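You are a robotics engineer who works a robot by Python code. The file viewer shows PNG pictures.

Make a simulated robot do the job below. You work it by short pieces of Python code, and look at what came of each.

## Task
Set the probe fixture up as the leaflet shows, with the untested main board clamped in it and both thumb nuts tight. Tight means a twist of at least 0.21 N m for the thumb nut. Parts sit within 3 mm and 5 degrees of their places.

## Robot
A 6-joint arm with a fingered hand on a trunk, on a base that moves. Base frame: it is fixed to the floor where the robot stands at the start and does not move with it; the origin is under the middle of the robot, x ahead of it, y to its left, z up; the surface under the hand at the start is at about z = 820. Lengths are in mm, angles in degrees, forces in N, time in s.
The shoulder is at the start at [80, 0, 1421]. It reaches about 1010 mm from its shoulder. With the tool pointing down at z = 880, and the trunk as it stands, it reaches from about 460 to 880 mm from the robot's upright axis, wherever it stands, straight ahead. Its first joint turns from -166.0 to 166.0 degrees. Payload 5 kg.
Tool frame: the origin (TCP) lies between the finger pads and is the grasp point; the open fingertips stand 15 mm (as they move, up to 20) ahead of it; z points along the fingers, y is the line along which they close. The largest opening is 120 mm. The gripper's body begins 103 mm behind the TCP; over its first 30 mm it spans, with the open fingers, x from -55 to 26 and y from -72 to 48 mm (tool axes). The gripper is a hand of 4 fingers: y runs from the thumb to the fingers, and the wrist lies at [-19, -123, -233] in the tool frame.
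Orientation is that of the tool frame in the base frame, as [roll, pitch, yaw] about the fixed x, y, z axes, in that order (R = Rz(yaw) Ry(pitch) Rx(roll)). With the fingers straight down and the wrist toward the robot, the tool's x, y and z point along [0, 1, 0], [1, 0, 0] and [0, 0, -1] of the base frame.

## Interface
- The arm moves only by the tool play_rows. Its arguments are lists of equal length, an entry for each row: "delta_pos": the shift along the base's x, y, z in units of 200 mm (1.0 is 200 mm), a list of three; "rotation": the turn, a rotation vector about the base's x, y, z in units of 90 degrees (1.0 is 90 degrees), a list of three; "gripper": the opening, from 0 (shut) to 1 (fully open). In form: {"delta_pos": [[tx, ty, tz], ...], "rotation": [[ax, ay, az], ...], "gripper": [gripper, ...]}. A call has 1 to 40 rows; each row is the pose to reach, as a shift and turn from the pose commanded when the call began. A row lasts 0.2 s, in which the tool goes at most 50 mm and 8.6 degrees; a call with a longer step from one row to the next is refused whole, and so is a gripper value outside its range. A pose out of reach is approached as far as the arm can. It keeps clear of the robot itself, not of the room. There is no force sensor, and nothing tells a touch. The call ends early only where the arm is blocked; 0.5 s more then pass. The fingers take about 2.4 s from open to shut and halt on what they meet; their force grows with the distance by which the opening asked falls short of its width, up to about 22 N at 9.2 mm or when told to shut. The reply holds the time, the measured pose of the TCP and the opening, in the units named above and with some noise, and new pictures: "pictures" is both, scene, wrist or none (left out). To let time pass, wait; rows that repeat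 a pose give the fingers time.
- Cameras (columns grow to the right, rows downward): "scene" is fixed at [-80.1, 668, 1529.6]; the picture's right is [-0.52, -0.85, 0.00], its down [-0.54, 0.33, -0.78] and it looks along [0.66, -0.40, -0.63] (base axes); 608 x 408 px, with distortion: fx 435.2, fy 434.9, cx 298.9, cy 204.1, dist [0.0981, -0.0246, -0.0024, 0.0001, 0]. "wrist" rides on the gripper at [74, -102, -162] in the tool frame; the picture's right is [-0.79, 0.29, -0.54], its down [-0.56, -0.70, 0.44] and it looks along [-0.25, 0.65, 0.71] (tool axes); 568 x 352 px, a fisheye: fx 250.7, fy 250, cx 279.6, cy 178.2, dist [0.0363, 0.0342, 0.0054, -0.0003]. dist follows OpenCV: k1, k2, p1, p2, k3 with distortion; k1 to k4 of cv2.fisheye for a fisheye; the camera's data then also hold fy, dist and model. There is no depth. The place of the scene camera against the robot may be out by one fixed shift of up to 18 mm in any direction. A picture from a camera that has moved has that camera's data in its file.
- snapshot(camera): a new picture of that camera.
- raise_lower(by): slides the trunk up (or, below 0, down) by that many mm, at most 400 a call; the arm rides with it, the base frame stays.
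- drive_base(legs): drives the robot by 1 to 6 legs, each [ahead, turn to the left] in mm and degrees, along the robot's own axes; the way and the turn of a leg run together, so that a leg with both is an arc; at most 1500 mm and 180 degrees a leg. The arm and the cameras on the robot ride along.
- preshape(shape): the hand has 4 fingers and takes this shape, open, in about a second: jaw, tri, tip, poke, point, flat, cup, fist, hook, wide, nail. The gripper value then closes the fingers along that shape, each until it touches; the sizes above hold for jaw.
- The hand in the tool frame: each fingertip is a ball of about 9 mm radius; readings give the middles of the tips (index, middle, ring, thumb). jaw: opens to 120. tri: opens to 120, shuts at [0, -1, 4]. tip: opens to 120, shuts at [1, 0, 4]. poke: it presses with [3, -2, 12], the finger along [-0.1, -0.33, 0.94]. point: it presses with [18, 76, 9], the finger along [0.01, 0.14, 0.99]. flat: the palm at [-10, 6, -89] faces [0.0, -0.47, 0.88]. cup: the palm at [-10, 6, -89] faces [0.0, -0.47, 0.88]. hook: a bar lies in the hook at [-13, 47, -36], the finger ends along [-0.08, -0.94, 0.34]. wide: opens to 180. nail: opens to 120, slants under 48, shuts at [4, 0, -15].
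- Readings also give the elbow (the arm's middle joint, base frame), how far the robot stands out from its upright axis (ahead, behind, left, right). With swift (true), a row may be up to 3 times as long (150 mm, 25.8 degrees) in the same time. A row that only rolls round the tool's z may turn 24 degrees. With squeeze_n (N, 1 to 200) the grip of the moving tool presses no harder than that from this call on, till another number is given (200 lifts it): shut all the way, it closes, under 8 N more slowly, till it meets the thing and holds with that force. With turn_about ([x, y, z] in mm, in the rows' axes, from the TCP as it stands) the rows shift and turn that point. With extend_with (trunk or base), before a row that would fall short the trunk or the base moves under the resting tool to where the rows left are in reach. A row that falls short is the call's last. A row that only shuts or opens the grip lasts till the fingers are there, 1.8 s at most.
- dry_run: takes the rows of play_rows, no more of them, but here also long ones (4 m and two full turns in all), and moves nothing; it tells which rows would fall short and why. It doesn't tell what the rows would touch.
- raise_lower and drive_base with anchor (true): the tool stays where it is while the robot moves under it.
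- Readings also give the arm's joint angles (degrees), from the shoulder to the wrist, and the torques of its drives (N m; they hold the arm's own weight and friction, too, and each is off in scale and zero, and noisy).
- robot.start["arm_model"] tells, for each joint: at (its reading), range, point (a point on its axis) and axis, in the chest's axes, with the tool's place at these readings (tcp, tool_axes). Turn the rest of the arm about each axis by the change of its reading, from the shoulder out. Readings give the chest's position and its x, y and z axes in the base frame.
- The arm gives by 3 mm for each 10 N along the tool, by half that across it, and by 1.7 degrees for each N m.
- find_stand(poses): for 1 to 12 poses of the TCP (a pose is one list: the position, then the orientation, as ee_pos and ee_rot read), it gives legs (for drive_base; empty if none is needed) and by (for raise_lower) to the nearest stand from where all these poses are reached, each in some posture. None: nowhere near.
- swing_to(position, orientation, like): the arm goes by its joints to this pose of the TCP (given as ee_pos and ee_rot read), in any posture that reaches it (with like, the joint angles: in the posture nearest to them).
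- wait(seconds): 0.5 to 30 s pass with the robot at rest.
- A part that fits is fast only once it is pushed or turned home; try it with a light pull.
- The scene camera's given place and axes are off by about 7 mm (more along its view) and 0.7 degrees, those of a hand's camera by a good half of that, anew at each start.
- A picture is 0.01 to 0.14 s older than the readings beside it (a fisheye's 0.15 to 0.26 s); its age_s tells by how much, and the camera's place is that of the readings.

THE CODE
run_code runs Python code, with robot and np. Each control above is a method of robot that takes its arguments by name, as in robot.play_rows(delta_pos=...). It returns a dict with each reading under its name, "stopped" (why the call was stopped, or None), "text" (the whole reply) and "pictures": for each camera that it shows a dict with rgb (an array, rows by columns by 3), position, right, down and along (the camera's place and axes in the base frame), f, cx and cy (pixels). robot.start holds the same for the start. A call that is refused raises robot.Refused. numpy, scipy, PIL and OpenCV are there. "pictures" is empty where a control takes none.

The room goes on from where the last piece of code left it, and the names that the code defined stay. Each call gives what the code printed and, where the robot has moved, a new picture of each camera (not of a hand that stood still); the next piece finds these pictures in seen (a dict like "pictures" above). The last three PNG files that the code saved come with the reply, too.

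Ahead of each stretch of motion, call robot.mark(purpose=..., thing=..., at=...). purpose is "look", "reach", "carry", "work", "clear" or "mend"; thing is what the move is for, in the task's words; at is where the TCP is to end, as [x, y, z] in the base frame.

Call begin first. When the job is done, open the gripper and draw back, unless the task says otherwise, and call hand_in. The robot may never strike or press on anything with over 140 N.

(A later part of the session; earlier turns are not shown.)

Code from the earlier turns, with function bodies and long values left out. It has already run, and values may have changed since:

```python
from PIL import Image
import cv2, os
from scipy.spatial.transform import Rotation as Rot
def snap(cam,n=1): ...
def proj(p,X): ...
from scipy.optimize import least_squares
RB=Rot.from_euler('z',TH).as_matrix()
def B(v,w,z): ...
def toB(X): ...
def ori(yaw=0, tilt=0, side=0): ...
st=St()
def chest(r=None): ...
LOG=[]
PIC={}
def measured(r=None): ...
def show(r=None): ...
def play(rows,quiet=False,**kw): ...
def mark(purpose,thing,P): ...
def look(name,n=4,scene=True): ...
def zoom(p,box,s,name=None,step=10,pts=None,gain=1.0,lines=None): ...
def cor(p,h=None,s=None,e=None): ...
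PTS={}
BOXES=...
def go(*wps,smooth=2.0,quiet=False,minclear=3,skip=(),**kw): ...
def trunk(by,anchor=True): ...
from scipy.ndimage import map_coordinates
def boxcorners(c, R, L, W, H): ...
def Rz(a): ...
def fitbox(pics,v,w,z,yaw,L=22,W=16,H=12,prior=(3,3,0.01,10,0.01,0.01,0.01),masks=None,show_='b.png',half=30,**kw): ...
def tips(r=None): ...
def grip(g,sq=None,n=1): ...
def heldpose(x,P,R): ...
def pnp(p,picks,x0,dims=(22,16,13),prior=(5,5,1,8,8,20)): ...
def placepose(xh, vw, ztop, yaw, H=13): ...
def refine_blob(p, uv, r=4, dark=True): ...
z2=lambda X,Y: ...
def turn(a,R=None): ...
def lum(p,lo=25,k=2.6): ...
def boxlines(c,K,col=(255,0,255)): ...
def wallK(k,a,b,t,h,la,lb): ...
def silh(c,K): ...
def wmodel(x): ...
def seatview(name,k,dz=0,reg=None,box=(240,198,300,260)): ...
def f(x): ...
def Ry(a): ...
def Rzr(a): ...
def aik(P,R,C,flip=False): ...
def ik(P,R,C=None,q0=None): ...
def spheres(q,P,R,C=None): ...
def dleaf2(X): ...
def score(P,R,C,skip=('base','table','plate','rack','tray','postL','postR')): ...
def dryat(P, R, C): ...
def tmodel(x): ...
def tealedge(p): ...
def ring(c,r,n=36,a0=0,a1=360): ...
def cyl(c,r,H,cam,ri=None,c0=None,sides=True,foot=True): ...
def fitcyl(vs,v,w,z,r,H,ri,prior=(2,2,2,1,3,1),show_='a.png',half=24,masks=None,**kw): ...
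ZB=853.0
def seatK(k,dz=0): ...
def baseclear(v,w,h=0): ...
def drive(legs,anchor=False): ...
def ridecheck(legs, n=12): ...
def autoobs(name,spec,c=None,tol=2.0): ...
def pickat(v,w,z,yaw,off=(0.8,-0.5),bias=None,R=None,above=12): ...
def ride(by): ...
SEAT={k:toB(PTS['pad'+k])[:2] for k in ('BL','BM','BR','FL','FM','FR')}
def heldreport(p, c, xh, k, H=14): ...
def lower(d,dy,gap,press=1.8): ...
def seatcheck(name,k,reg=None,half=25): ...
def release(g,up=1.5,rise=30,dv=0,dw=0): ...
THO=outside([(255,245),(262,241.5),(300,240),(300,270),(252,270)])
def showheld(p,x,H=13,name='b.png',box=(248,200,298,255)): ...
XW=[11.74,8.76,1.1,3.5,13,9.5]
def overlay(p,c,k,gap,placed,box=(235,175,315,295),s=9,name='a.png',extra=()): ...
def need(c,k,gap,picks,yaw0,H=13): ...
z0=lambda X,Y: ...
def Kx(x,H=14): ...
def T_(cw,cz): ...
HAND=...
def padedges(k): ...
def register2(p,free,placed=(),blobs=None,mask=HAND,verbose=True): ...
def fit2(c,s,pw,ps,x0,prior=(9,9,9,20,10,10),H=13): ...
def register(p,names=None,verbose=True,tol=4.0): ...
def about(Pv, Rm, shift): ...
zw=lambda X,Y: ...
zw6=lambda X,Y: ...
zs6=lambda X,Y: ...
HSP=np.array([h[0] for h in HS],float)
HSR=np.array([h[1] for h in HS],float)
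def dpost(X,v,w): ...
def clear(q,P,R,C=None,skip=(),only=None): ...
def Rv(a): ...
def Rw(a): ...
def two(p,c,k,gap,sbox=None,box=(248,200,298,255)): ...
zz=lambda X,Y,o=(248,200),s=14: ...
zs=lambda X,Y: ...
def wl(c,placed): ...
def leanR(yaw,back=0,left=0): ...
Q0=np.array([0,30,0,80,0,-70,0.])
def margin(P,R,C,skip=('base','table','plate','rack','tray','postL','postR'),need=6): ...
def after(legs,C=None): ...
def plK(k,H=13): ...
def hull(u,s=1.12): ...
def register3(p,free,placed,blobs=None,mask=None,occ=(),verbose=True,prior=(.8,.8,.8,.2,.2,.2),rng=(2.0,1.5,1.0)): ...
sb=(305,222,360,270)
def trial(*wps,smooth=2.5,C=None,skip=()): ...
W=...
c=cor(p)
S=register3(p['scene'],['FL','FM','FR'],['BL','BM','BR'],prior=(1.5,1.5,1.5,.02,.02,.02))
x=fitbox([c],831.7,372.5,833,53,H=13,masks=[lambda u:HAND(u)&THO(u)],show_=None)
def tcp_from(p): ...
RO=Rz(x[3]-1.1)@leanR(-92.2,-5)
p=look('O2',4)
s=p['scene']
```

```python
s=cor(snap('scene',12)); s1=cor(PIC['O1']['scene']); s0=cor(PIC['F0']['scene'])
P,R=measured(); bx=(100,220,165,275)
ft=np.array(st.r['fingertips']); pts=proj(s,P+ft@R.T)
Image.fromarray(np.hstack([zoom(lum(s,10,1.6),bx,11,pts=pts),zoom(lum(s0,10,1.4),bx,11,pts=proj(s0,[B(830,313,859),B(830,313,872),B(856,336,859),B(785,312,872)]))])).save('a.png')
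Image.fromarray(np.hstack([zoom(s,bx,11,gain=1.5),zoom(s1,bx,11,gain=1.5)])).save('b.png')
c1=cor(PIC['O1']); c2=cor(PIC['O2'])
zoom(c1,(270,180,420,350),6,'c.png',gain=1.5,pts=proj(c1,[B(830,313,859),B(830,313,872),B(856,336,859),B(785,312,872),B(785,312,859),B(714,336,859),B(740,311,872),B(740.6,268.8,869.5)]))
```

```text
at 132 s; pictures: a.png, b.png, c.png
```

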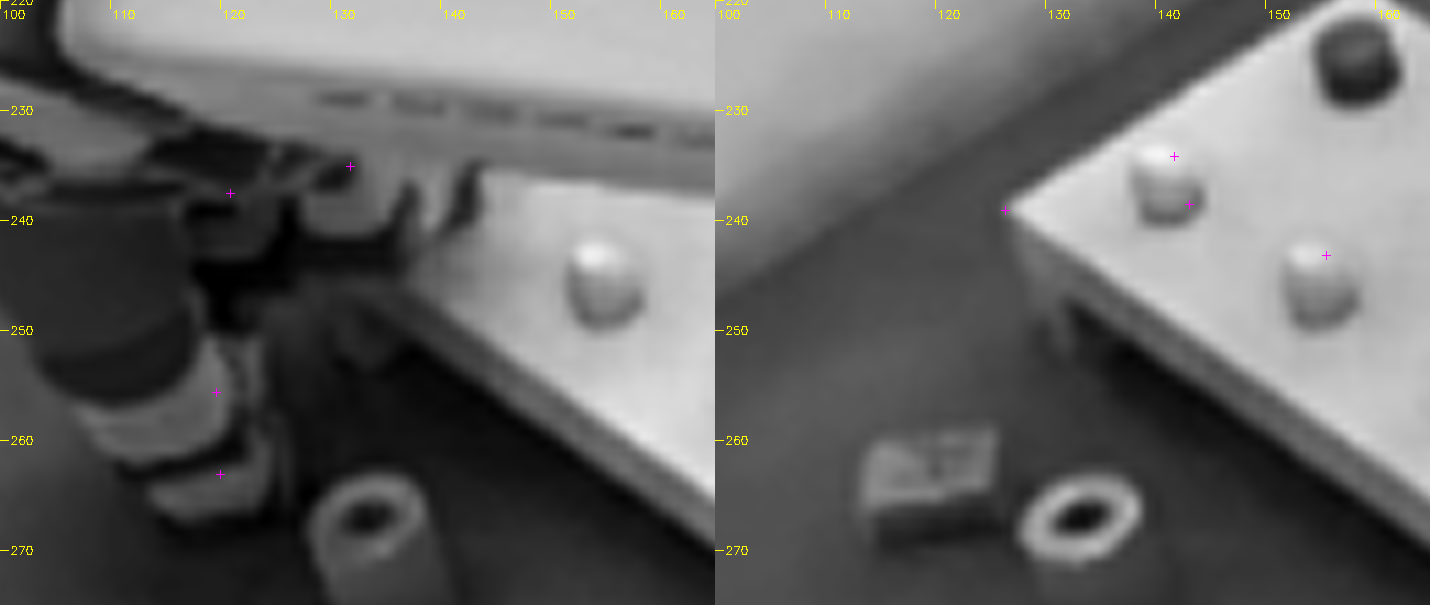

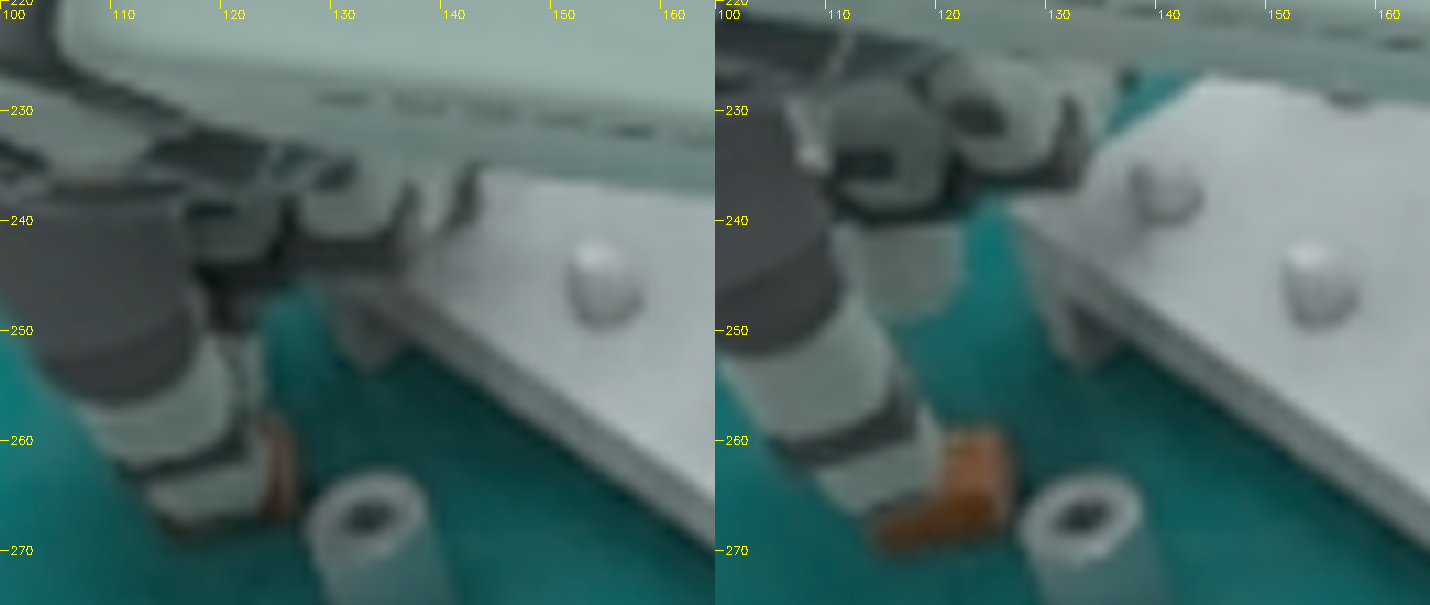

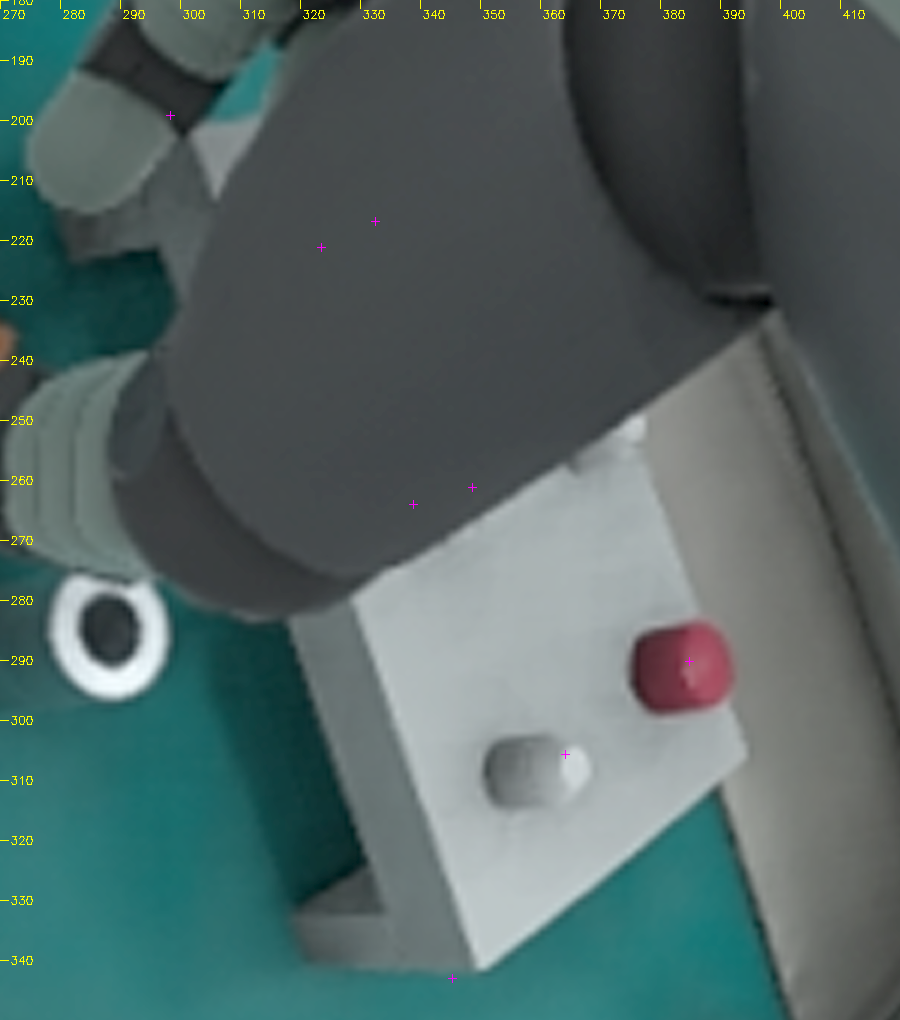

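```python
HSP=np.r_[HSP,[[-14,35,-37],[-14,12,-40],[-36,35,-42],[-36,10,-48]]]; HSR=np.r_[HSR,[11,11,11,11]]
del BOXES['pins']
for i,(v,w) in enumerate([(830,315),(785,314),(740,313),(785,271),(830.7,270.6),(740.6,268.8)]): BOXES['pin%d'%i]=([v-4,w-4,850],[v+4,w+4,874])
print(clear(np.array(st.r['joint angles']),*measured()))
def sideR(yaw,lean): return ori(yaw)@Rot.from_euler('y',-lean,degrees=True).as_matrix()   # lean>0: the hand's body toward tool +x
print(np.round(sideR(-89,8)-leanR(-89,8),2)); 
RO=sideR(51.6-93.3,10)
for z in (1351,1320,1290,1260):
    C=chest(); C[2,3]=z; P=B(831.4,372.7,839); q,e=ik(P,RO,C,Q0); print(z,e,q,{k:v for k,v in clear(q,P,RO,C).items() if v[0]<30})
for z in (1500,1550):
    C=chest(); C[2,3]=z
    for zt in (872,900,930):
        P=B(*SEAT['FR'],zt); R=sideR(88,10); q,e=ik(P,R,C,Q0); print(z,zt,e,q,{k:v for k,v in clear(q,P,R,C).items() if v[0]<30})
```

```text
{'leaf': (134.7, 34), 'sL': (184.3, 34), 'sR': (431.7, 32), 'wall': (49.2, 26), 'leaf2': (806.2, 32), 'postL': (147.2, 5), 'postR': (272.2, 5), 'base': (198.1, 5), 'rack': (4.5, 22), 'plate': (147.1, 23), 'tray': (609.2, 32), 'greyB': (8.6, 21), 'blocks': (219.6, 5), 'pin0': (-1.2, 45), 'pin1': (22.1, 46), 'pin2': (62.1, 46), 'pin3': (50.7, 45), 'pin4': (33.3, 45), 'pin5': (82.3, 46), 'table': (28.9, 22)}
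[[ 0.  0.  0.]
 [-0.  0. -0.]
 [-0.  0.  0.]]
1351 30.355184856952633 [ -0.1  63.3   0.   12.5 -39.4 -75.5  78.2] {'rack': (8.5, 43), 'greyB': (10.0, 21), 'pin0': (5.4, 45), 'table': (22.8, 22)}
1320 19.817668482736735 [ -0.1  65.4   0.   12.5 -39.1 -77.2  76.8] {'rack': (8.5, 43), 'greyB': (10.0, 21), 'pin0': (5.4, 45), 'table': (22.8, 22)}
1290 10.683274906107044 [ -0.1  67.6   0.   12.5 -38.8 -78.8  75.4] {'rack': (8.5, 43), 'greyB': (10.0, 21), 'pin0': (5.4, 45), 'table': (22.8, 22)}
1260 2.6331398018791106 [ -0.1  69.8   0.   12.5 -38.5 -80.5  74. ] {'rack': (8.5, 43), 'greyB': (10.0, 21), 'pin0': (5.4, 45), 'table': (22.8, 22)}
1500 872 0.0 [  60.9    1.     0.    97.3   38.2 -106.6 -114. ] {'postR': (9.0, 23), 'base': (0.1, 19), 'blocks': (3.1, 20)}
1500 900 0.0 [  60.9    1.3    0.   101.7   39.1 -110.2 -111. ] {'postR': (14.3, 21), 'base': (28.1, 19), 'blocks': (15.7, 20)}
1500 930 0.0 [  60.9    1.9    0.   106.    40.4 -114.1 -107.5] {'postR': (18.2, 21)}
1550 872 0.0 [  60.9    1.3    0.    88.6   36.9  -99.9 -119.3] {'postR': (9.0, 23), 'base': (0.1, 19), 'blocks': (3.1, 20)}
1550 900 0.0 [  60.9    1.     0.    93.6   37.5 -103.7 -116.4] {'postR': (14.3, 21), 'base': (28.1, 19), 'blocks': (15.7, 20)}
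1550 930 0.0 [  60.9    1.     0.    98.6   38.4 -107.6 -113.2] {'postR': (18.2, 21)}
at 132 s; pictures: none, as the robot has not moved
```

```python
for lean in (3,5,7,10):
  for dy,dx in ((0,0),(3,1.5)):
    RO=sideR(51.6-93.3+dy,lean); P=B(831.4,372.7,839)+RO[:,0]*(dx-0.8); out=[]
    for z in (1351,1300,1250,1200):
        C=chest(); C[2,3]=z; q,e=ik(P,RO,C,Q0); out.append((z,round(e),round(q[3])))
    cl=clear(q,P,RO,C); Pp=B(*SEAT['FR'],872); Rp=sideR(88+dy,lean); C[2,3]=1550; q,e=ik(Pp,Rp,C,Q0)
    print(lean,dy,dx,out,cl['pin0'],cl['rack'],cl['wall'],'postR',clear(q,Pp,Rp,C)['postR'])
```

```text
3 0 0 [(1351, 4, 13), (1300, 0, 33), (1250, 0, 43), (1200, 0, 48)] (-1.0, 45) (6.2, 43) (44.1, 26) postR (3.2, 23)
3 3 1.5 [(1351, 0, 13), (1300, 0, 37), (1250, 0, 45), (1200, 0, 51)] (0.4, 45) (6.7, 43) (41.9, 26) postR (1.5, 23)
5 0 0 [(1351, 11, 13), (1300, 0, 26), (1250, 0, 38), (1200, 0, 45)] (0.7, 45) (6.8, 43) (42.5, 26) postR (4.8, 23)
5 3 1.5 [(1351, 7, 13), (1300, 0, 31), (1250, 0, 41), (1200, 0, 47)] (2.3, 45) (7.4, 43) (40.3, 26) postR (3.0, 23)
7 0 0 [(1351, 19, 13), (1300, 2, 13), (1250, 0, 33), (1200, 0, 40)] (2.4, 45) (7.5, 43) (40.4, 33) postR (6.5, 23)
7 3 1.5 [(1351, 14, 13), (1300, 0, 22), (1250, 0, 36), (1200, 0, 43)] (4.1, 45) (8.1, 43) (38.7, 26) postR (4.6, 23)
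10 0 0 [(1351, 30, 13), (1300, 13, 13), (1250, 0, 16), (1200, 0, 32)] (5.1, 45) (8.4, 43) (36.7, 33) postR (9.0, 23)
10 3 1.5 [(1351, 25, 13), (1300, 8, 13), (1250, 0, 26), (1200, 0, 36)] (6.9, 45) (9.2, 43) (35.9, 33) postR (7.0, 23)
at 132 s; pictures: none, as the robot has not moved
```

```python
mark('mend','orange block',B(831.4,372.7,839))
go(dict(P=st.P+[0,0,7],g=0.25,n=2),dict(P=B(832.7,375,866),R=ori(-40),v=12),smooth=1.5,skip=('pin0','rack','table'),quiet=True); show()
trunk(-130)
p=look('O3',6); c=cor(p)
x=fitbox([c],831.4,372.7,833,51.6,H=13,masks=[lambda u:HAND(u)&THO(u)]); print(x, toB(tcp_from(p)))
zoom(p['scene'],(100,200,210,290),10,'a.png',gain=1.4)
```

```text
t 133.6 bench [831.4 373.3 866.6] err [-1.3 -1.7  0.6] [0.1 0.  0. ] w 29.6 q [1.2, 52.4, 0.0, 38.4, -34.8, -77.8, 72.2] stopped None
t 136.3 bench [831.7 373.5 866.9] err [-1.  -1.5  0.9] [0.1 0.  0. ] w 29.7 q [1.2, 54.7, 0.0, 55.8, -34.0, -94.2, 61.0] stopped None
[24.6, 83.7, 1220.8] [-498.0, 342.0]
fit [832.67, 370.44, 833.0, 55.62, 22.0, 16.0, 13.0] n [43] mad px 0.06
[832.7 370.4 833.   55.6  22.   16.   13. ] [831.5 371.7 866.8]
at 136 s; pictures: scene, wrist, b.png, a.png
```

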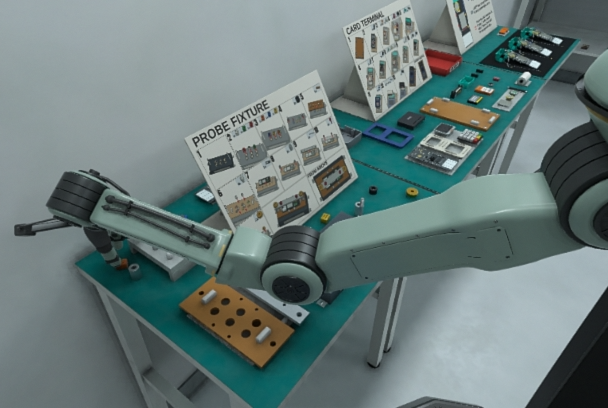

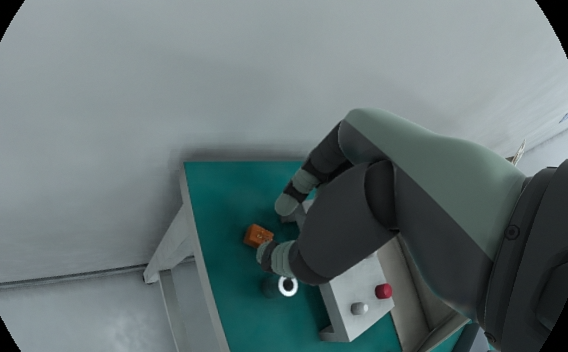

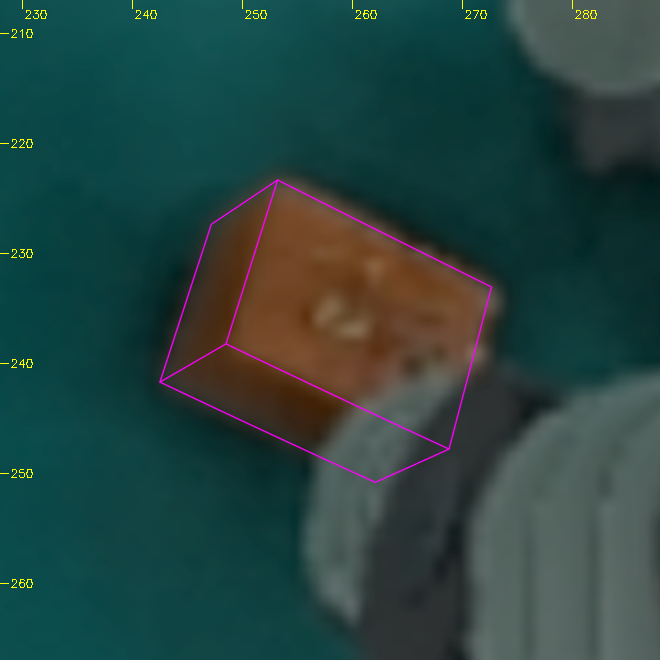

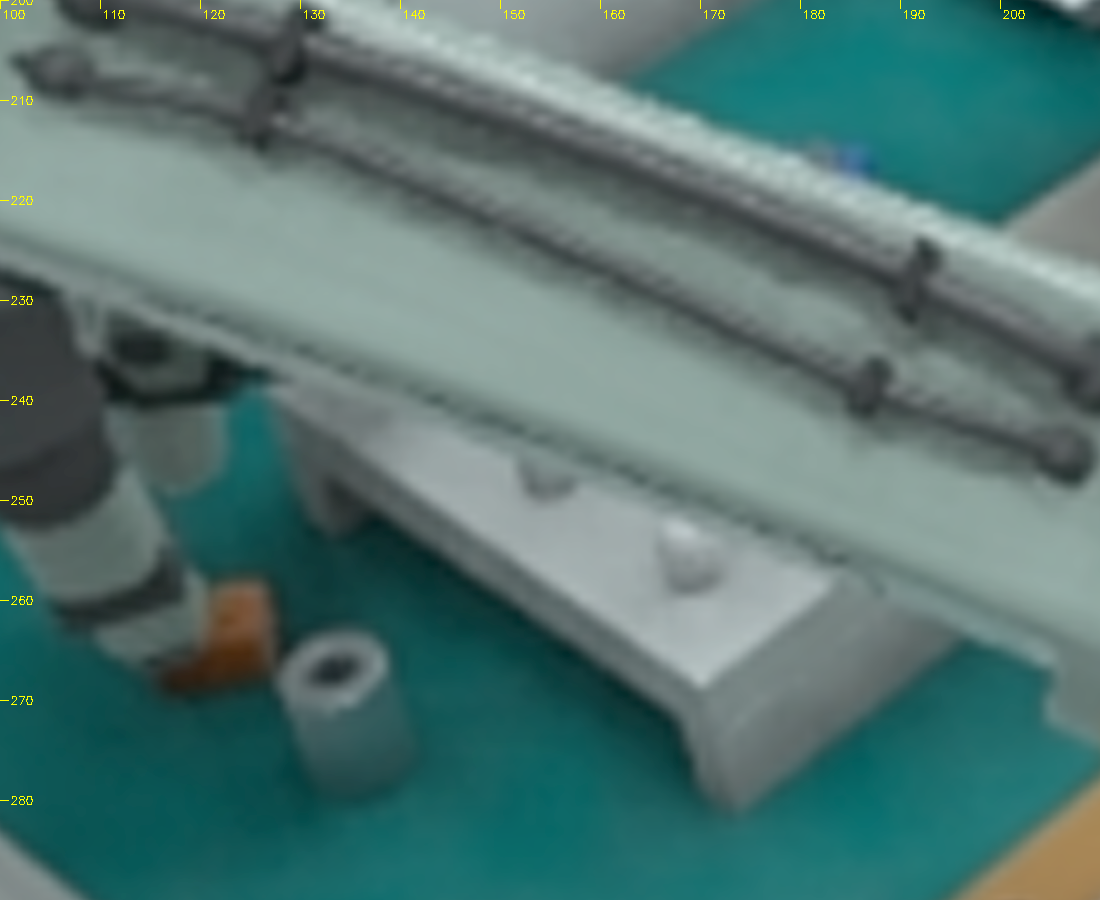

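```python
p=look('O3b',12); bx=(238,218,282,256)
Image.fromarray(np.hstack([zoom(PIC['O1'],bx,16,gain=2.0),zoom(p,bx,16,gain=2.0)])).save('a.png')
Image.fromarray(np.hstack([zoom(lum(PIC['O1'],25,4),bx,16),zoom(lum(p,25,4),bx,16)])).save('b.png')
```

```text
at 136 s; pictures: a.png, b.png
```

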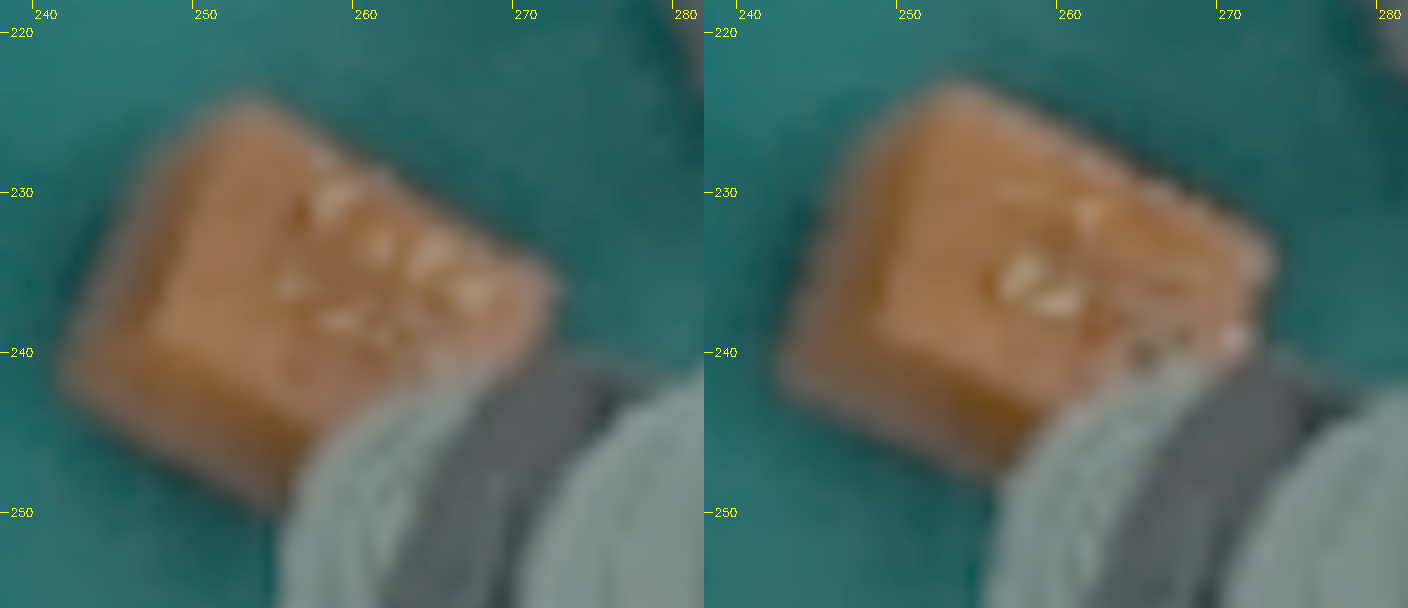

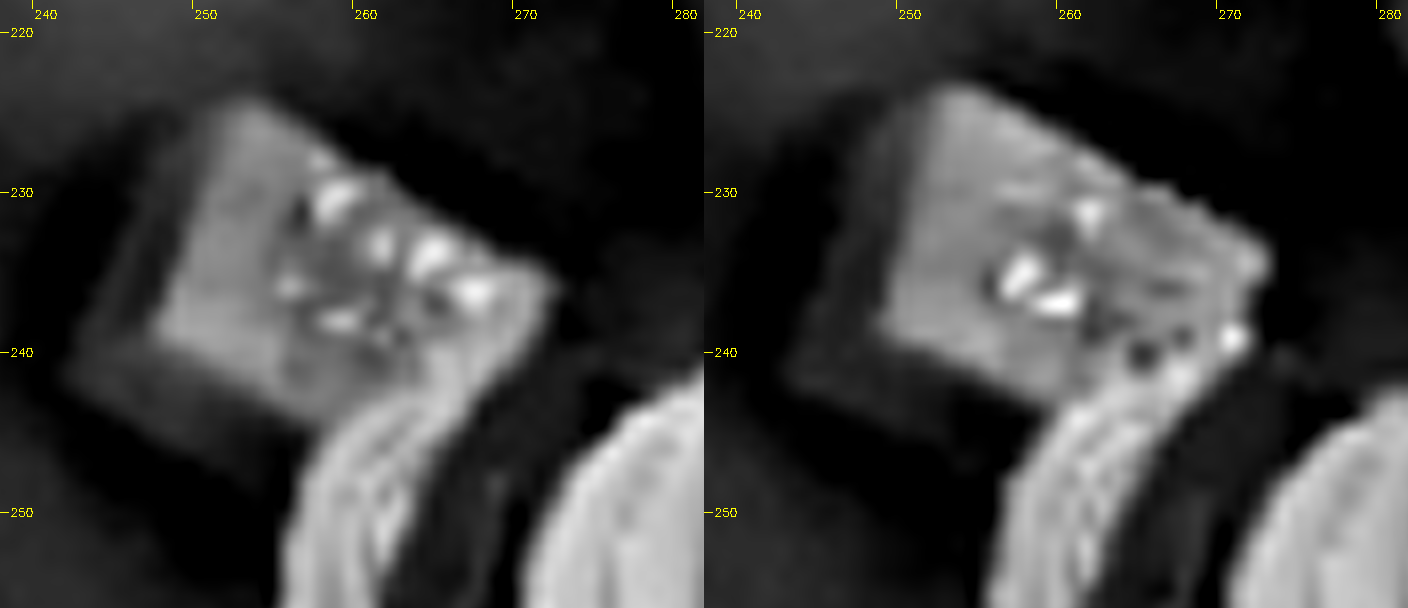

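```python
print({k:v for k,v in clear(np.array(st.r['joint angles']),*measured()).items() if v[0]<70}, toB(st.r['elbow']))
RO=sideR(55-93.3,9)
mark('reach','orange block',B(832.7,370.4,839))
pickat(832.7,370.6,838.5,None,R=RO,bias=np.array(B(-1.1,-1.8,0.7)),off=(0.0,-0.5),above=18)
print(st.r['joint torques'])
```

```text
{'wall': (44.9, 26), 'rack': (17.9, 20), 'greyB': (16.6, 19), 'pin0': (24.1, 45), 'pin1': (42.5, 46), 'pin3': (64.4, 45), 'pin4': (48.8, 45), 'table': (50.9, 22)} [ 432.8  276.6 1018.3]
rows 5 ik err 0 joint margin 21.5 max dq 9.9 q end [  0.4  61.9   0.   35.9 -37.2 -89.7  62.1] 
  near: {'wall': (34.7, 26, 2), 'greyB': (10.1, 21, 4), 'pin0': (6.0, 45, 4)}
t 137.6 bench [833.6 371.2 839.6] err [-0.6 -0.9  1.8] [ 0.4 -0.  -0.1] w 29.7 q [0.5, 61.0, 0.0, 38.1, -36.8, -90.5, 61.3] stopped None
tips [ 1.6 24.4  4.6] [  0.2 -24.9   3.2] mid [ 0.9 -0.2  3.9] gap 31.3 width 29.7
[0.91, 34.12, 0.62, 9.16, -1.48, 0.52, -0.13]
at 138 s; pictures: scene, wrist
```

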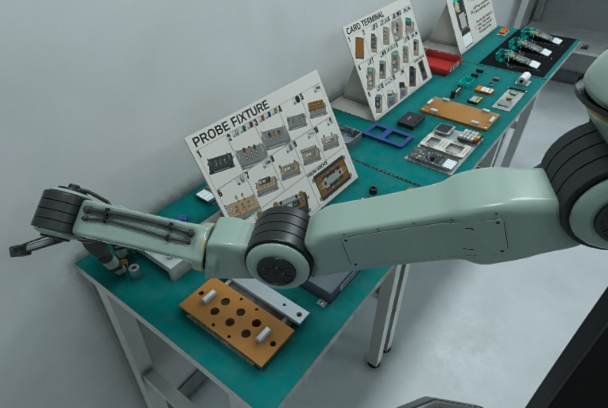

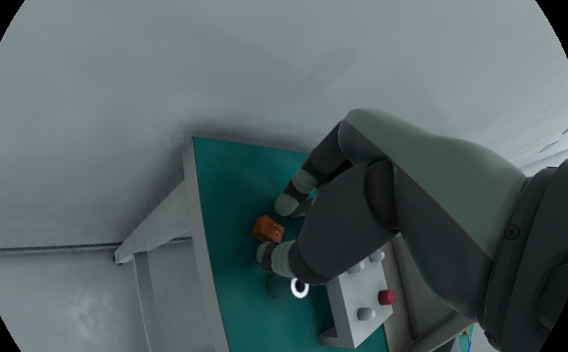

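```python
play([(st.P+[0,0,-1.0],st.R.copy(),0.2),(st.P+[0,0,-1.0],st.R.copy(),0.0)],squeeze_n=8); tips()
p=look('O4',6); c=cor(p); PO=(measured(),tcp_from(p)); print(toB(PO[1]))
K=boxcorners(B(832.7,370.4,833),RB@Rz(55.6),22,16,13); bx=(245,200,300,255)
Image.fromarray(np.hstack([zoom(lum(p,15,3),bx,13),zoom(p,bx,13,gain=1.8,lines=boxlines(c,K))])).save('a.png')
```

```text
t 139.2 bench [832.6 369.9 837.3] err [-1.6 -2.2  0.5] [ 0.4 -0.1 -0. ] w 10.9 q [0.5, 60.9, 0.0, 38.0, -36.8, -90.3, 61.4] stopped None
tips [ 2.6 11.4  5. ] [  0.2 -19.    2.5] mid [ 1.4 -3.8  3.8] gap 12.6 width 10.9
[832.7 368.3 838. ]
at 139 s; pictures: scene, wrist, a.png
```

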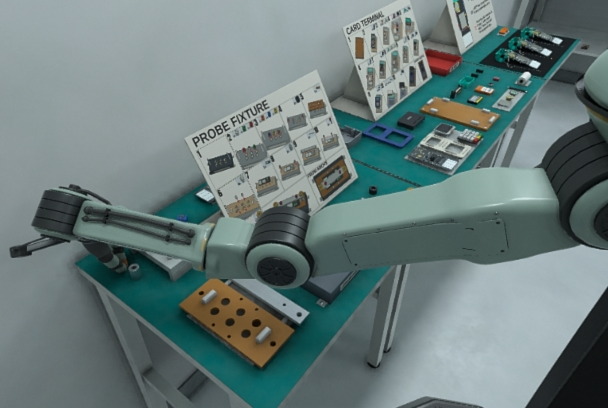

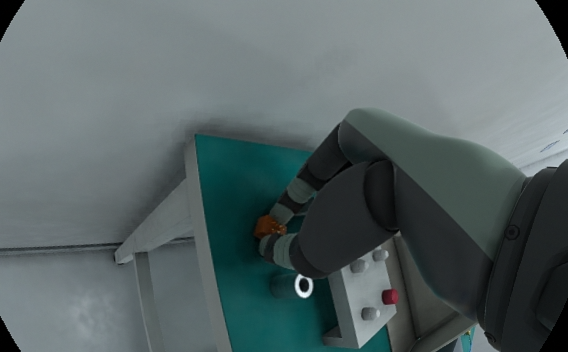

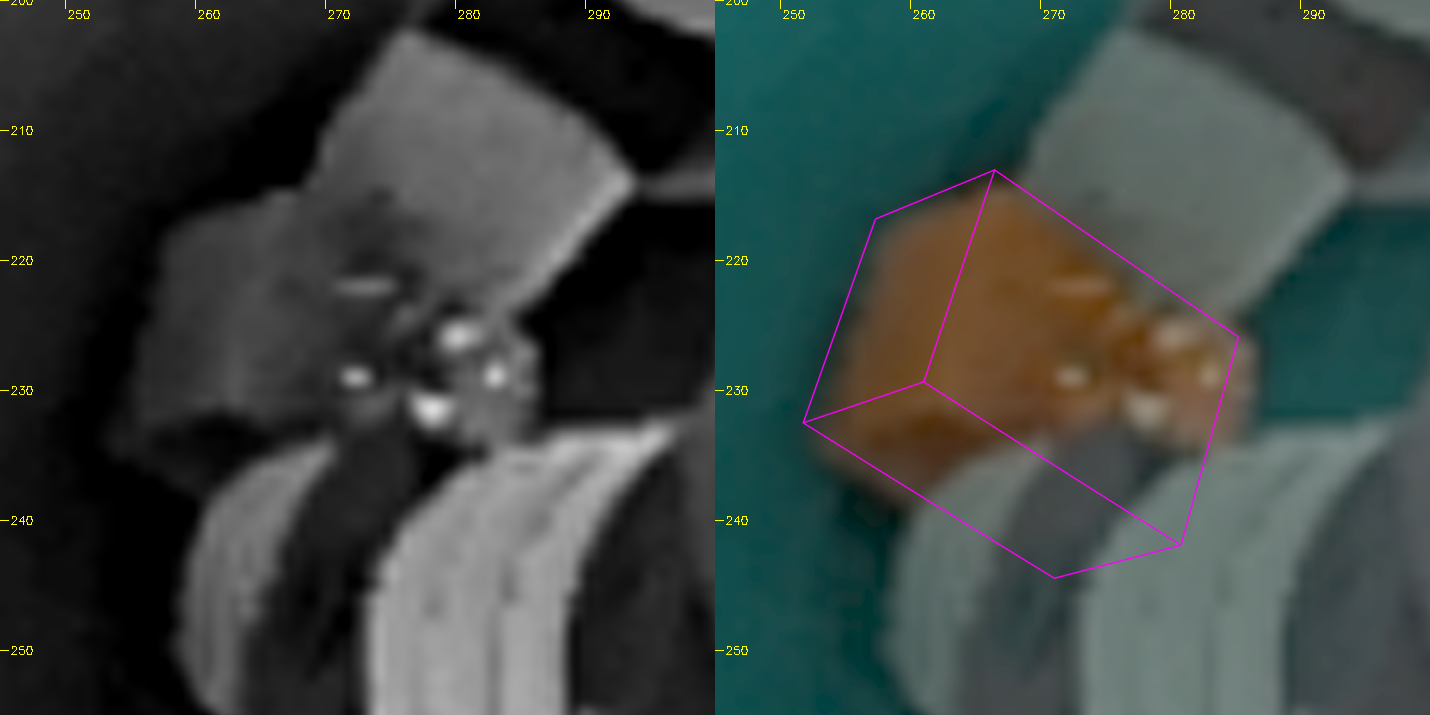

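```python
RF=Rz(1.1-55.6)@st.R; RF=Rz(180)@RF
print('final R yaw', toB(RF[:,1]), 'z', toB(RF[:,2]))
# block's place in the hand
Pm,Rm=measured(); off=Rm.T@(B(832.7,370.4,819)-PO[1])+np.array([0,-1.5,0]); print('bottom centre in tool',off)
PF=B(*SEAT['FR'],ZB)-RF@off; print(toB(PF))
mark('carry','orange block',PF)
ride(310); tips()
W=[dict(P=B(640,270,1050),R=Rz(-95)@RF),dict(P=B(565,120,965),R=Rz(-40)@RF),dict(P=B(530,62,925),R=Rz(-5)@RF),dict(P=B(478,55,908),R=RF,v=30),dict(P=PF+[0,0,14],v=14)]
trial(*W)
```

```text
final R yaw [ 0.  1. -0.] z [ 0.2 -0.  -1. ]
bottom centre in tool [ 4.4 -2.7 18.6]
[479.1  32.3 872.1]
t 143.2 bench [ 833.3  370.3 1145.3] err [-0.9 -1.8 -1.5] [ 0.4 -0.  -0. ] w 10.1 q [0.6, 61.0, 0.0, 38.4, -36.8, -90.6, 61.2] stopped None
chest z 1525.8
tips [ 2.  11.7  5.6] [  0.8 -18.    3.5] mid [ 1.4 -3.2  4.5] gap 11.8 width 10.1
rows 25 ik err 0 joint margin 9.2 max dq 14.7 q end [  60.5    1.3    0.    95.1   37.7 -105.1 -113.8] 
  near: {'postR': (10.1, 23, 24), 'base': (14.1, 20, 24), 'blocks': (4.0, 20, 24)}
  q2 min -2.5 q6 min -105.8 q4 min 42.8
at 143 s; pictures: scene, wrist
```

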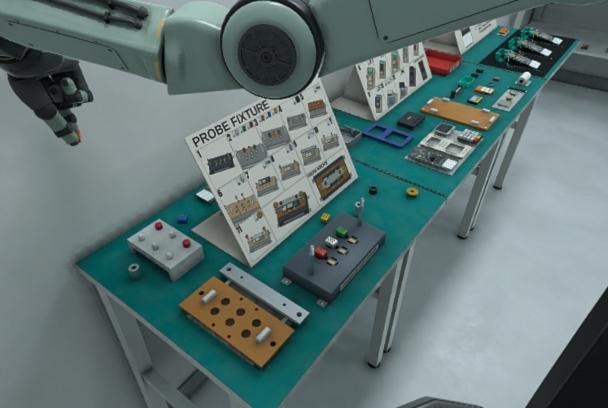

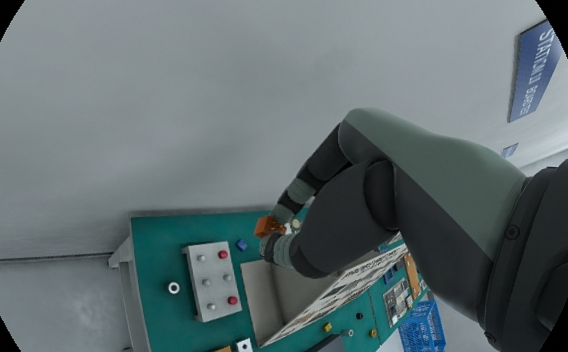

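```python
PIC['S2']=snap('scene',16)
S=register3(PIC['S2'],['FL','FM','FR'],['BL','BM','BR'],prior=(1.5,1.5,1.5,.02,.02,.02)); ES=register3.e.copy()
go(*W,smooth=2.5); tips()
p=look('O5',8); c=register3(p,['FM','FL'],['BR'],prior=(1.5,1.5,1.5,.3,.3,.3),rng=(3,2,1.5,1)); s=cor(p['scene'],e=ES)
def view(p,c,k,gap,placed,box=(235,180,305,270),sh=16,K=None):
    s=cor(p['scene'],e=ES); u=proj(s,seatK(k,gap/2)).mean(0).round(); sbox=(u[0]-sh,u[1]-sh,u[0]+sh,u[1]+sh); z=700//(box[2]-box[0]); zs_=700//(2*sh)
    Kt=seatK(k,gap) if K is None else K
    def L(c): return [l for kk in SEAT if kk not in placed for K_ in wallK(kk,*XW) for l in boxlines(c,K_,(255,255,0))]+[l for kk in placed for l in boxlines(c,plK(kk),(0,255,255))]+boxlines(c,Kt)
    Image.fromarray(np.hstack([zoom(p,box,z,gain=1.7),zoom(p,box,z,gain=1.7,lines=L(c))])).save('a.png')
    Image.fromarray(np.hstack([zoom(s,sbox,zs_,gain=1.6),zoom(s,sbox,zs_,gain=1.6,lines=L(s))])).save('b.png')
    view.w=lambda X,Y:(box[0]+X/z,box[1]+Y/z); view.s=lambda X,Y:(sbox[0]+X/zs_,sbox[1]+Y/zs_)
    print('wrist corners',np.round((proj(c,Kt)-box[:2])*z).astype(int).tolist()); print('scene corners',np.round((proj(s,Kt)-sbox[:2])*zs_).astype(int).tolist())
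view(p,c,'FR',14,['BL','BM','BR'],box=(235,160,335,270))
```

```text
fit [0.91, -1.15, -2.14, -0.0, 0.0, -0.0] n [306] mad px 0.13
rows 25 ik err 0 joint margin 9.2 max dq 14.7 q end [  60.5    1.3    0.    95.1   37.7 -105.1 -113.8] 
  near: {'postR': (10.1, 23, 24), 'base': (14.1, 20, 24), 'blocks': (4.0, 20, 24)}
t 148.5 bench [477.3  30.6 886.4] err [-1.9 -1.7  0.3] [-0.2  0.1 -0.1] w 10.1 q [60.8, 1.3, 0.0, 95.1, 37.5, -105.1, -113.9] stopped None
tips [ 2.  11.7  5.6] [  0.8 -18.    3.5] mid [ 1.4 -3.2  4.5] gap 11.8 width 10.1
fit [-0.43, 2.39, -1.11, -0.04, -0.31, -0.21] n [95] mad px 0.14
wrist corners [[342, 450], [311, 562], [173, 474], [211, 360], [270, 473], [238, 581], [103, 497], [142, 388]]
scene corners [[218, 243], [303, 159], [486, 248], [403, 334], [209, 342], [292, 258], [474, 348], [391, 434]]
at 149 s; pictures: scene, wrist, a.png, b.png
```

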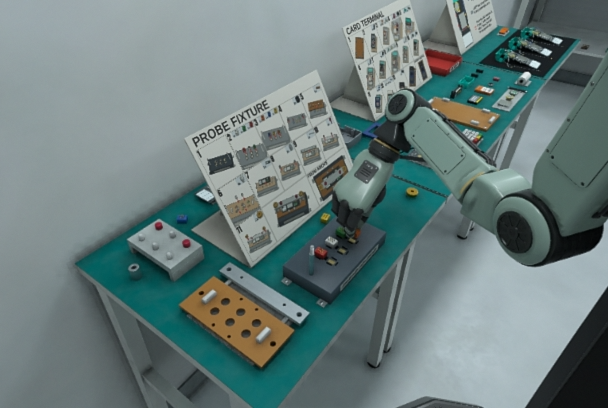

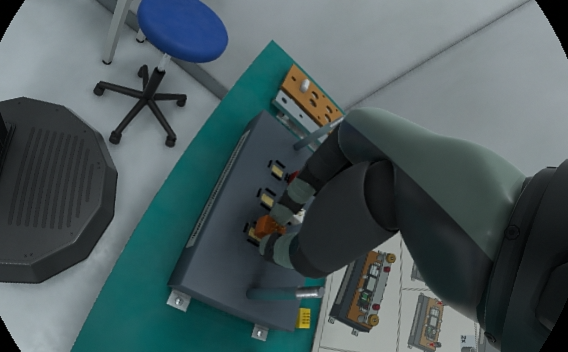

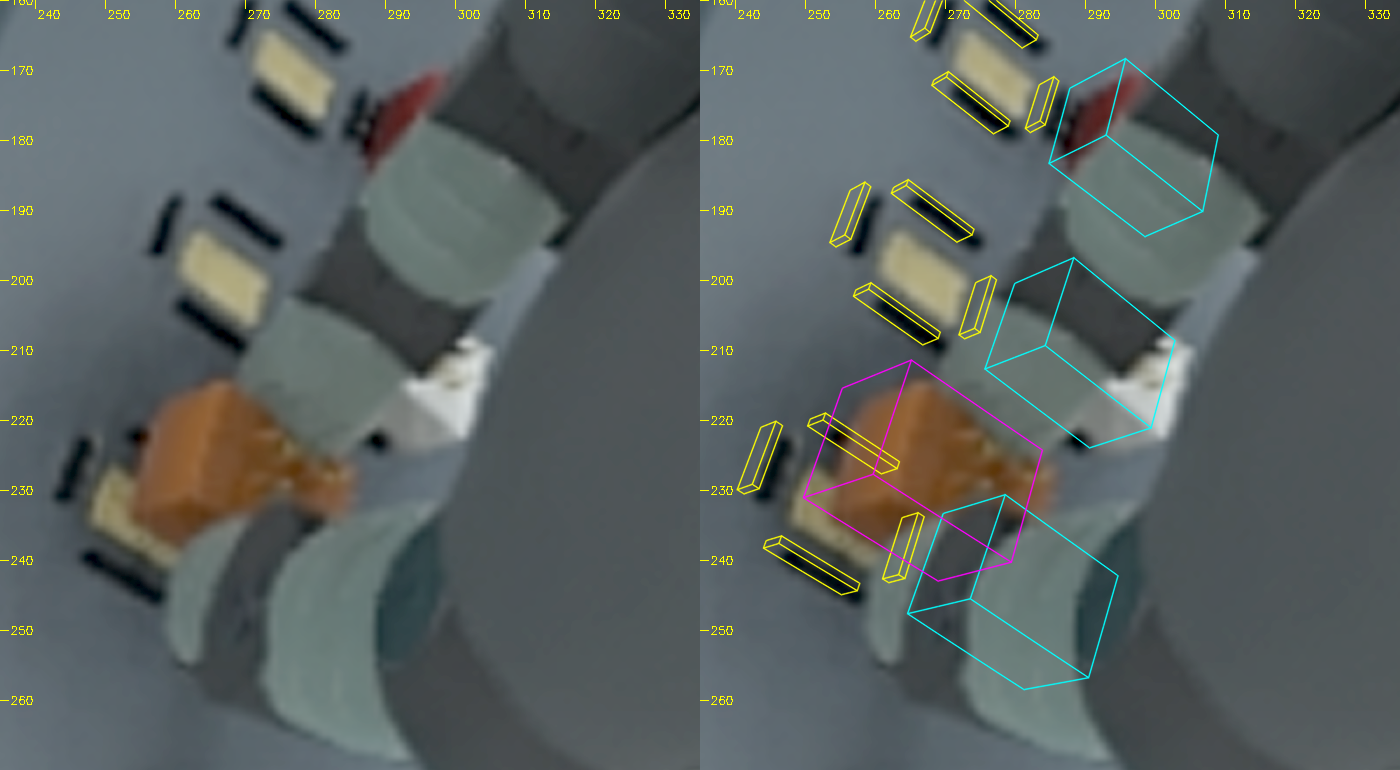

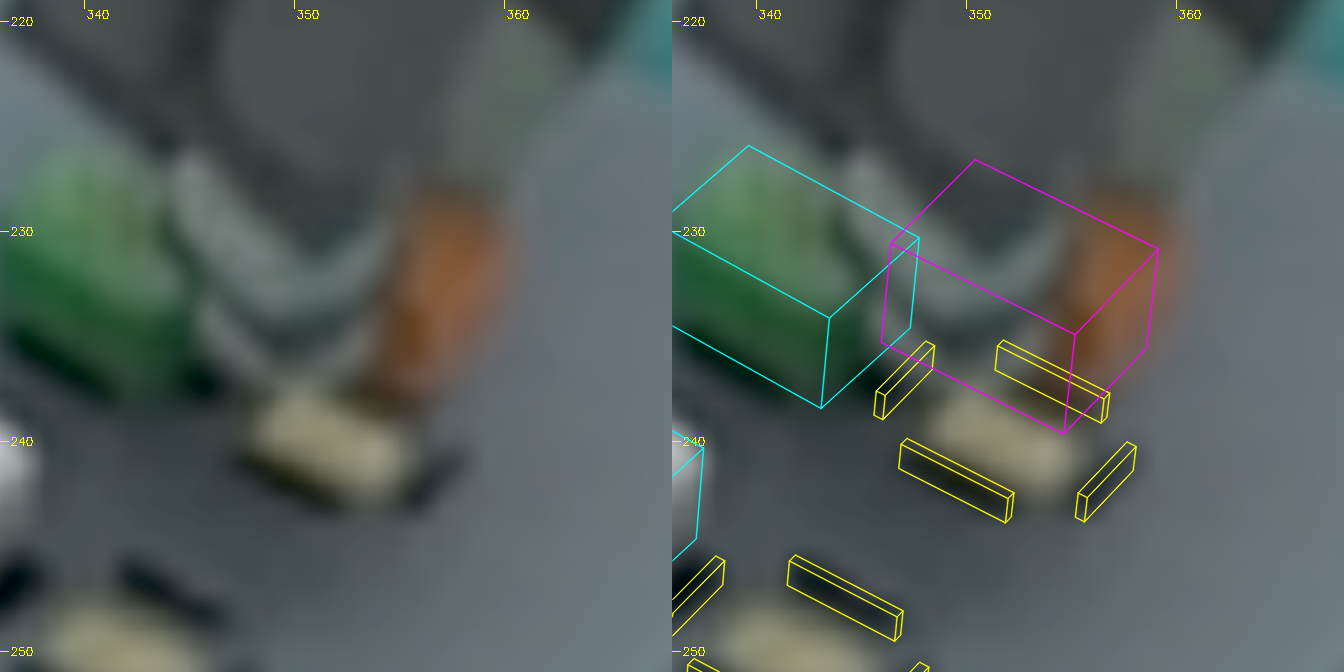

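```python
print(list(PTS))
for k in ('FL','FM','FR'): print(k,toB(PTS['pad'+k])); PTS['pad'+k]=B(*SEAT[k],ZB+0.2)
def shiftinit(p,free,placed=(),R_=6):
    # coarse image shift by matching the dark walls and bright pads, then turned into a camera turn
    c=cor(p); img=cv2.GaussianBlur(p['rgb'].astype(np.float32).mean(-1),(0,0),0.6)
    D=np.concatenate([np.linspace(K[[0,3,4,7] if i%2 else [0,1,4,5]].mean(0),K[[1,2,5,6] if i%2 else [2,3,6,7]].mean(0),7) if False else np.linspace((K[[0,3,4,7]] if i%2==0 else K[[0,1,4,5]]).mean(0),(K[[1,2,5,6]] if i%2==0 else K[[2,3,6,7]]).mean(0),7) for k in free for i,K in enumerate(wallK(k,*XW))])
    Br=np.array([B(*SEAT[k],ZB)+B(a,b,0) for k in free for a in (-6,-3,0,3,6) for b in (-3,0,3)])
    ud,ub=proj(c,D),proj(c,Br); ud=ud[HAND(ud)]; ub=ub[HAND(ub)]; best=None
    for dx in np.arange(-R_,R_+.1,.5):
        for dy in np.arange(-R_,R_+.1,.5):
            sc=np.log(map_coordinates(img,[ub[:,1]+dy,ub[:,0]+dx],order=1)+5).mean()-np.log(map_coordinates(img,[ud[:,1]+dy,ud[:,0]+dx],order=1)+5).mean()
            if best is None or sc>best[0]: best=(sc,dx,dy)
    X=np.r_[D,Br]; U=proj(c,X)+best[1:]
    r=least_squares(lambda e:np.r_[((proj(cor(p,e=e),X[::5])-U[::5])/1.0).ravel(),e[:3]/1.0,e[3:]/0.3],np.zeros(6)); print('shift',best[1:],np.round(r.x,2))
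    q=cor(p,e=r.x); return q
def reg4(p,free,placed,occ=(),init=None,**kw):
    c0=shiftinit(p,init or free); return register3(c0,free,placed,occ=occ,rng=(1.2,1.0,0.8),**kw)
FING=np.array([[268,213],[277,200],[286,184],[300,168],[345,120],[400,200],[330,290],[258,255],[258,238],[252,234],[256,218]],np.float32)
c=reg4(p,['FR','FM','FL'],[],occ=[FING],init=['FM','FL'])
view(p,c,'FR',14,['BL','BM','BR'],box=(235,160,305,250))
```

```text
['blkA', 'nutA', 'postR_top', 'postR_bot', 'yel', 'greyA', 'leafBR', 'rackBL', 'rackBR', 'rackFR', 'rackFL', 'rp1', 'rp2', 'greyB', 'ora', 'blu', 'whi', 'footBL', 'barBR', 'leafTL', 'tabBL', 'leafTR', 'n2', 'n5', 'n8', 'n10', 'lr1', 'lr2', 'lr3', 'lr4', 'ln', 'lk', 'postL_bot', 'padBR', 'padFR', 'padBM', 'padFM', 'padBL', 'padFL', 'baseBR', 'baseBL', 'barBL', 'barH1', 'barS1', 'plH1', 'plBL', 'plBR', 'plO_BR', 'plP_BR', 'tabRB', 'lnL', 'lnR', 'postL_top', 'baseFR', 'tabB', 'tabF', 'barS2', 'barH2', 'plH2', 'plFR', 'plP_FR', 'plP_BL', 'plP_FL', 'barFR', 'barFL', 'nutB', 'blkB', 'footBR', 'bdFR', 'bdBR', 'bat']
FL [475.8 109.7 853.7]
FM [476.5  69.6 853.8]
FR [477.5  29.6 853.5]
shift (np.float64(1.0), np.float64(1.5)) [-0.6  0.1 -0.   0.   0.2  0.2]
fit [0.17, 2.1, -1.92, -0.02, 0.02, -0.13] n [142] mad px 0.17
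wrist corners [[512, 658], [468, 819], [270, 693], [324, 530], [408, 692], [363, 846], [170, 727], [225, 570]]
scene corners [[218, 243], [303, 159], [486, 248], [403, 334], [209, 342], [292, 258], [474, 348], [391, 434]]
at 149 s; pictures: a.png, b.png
```

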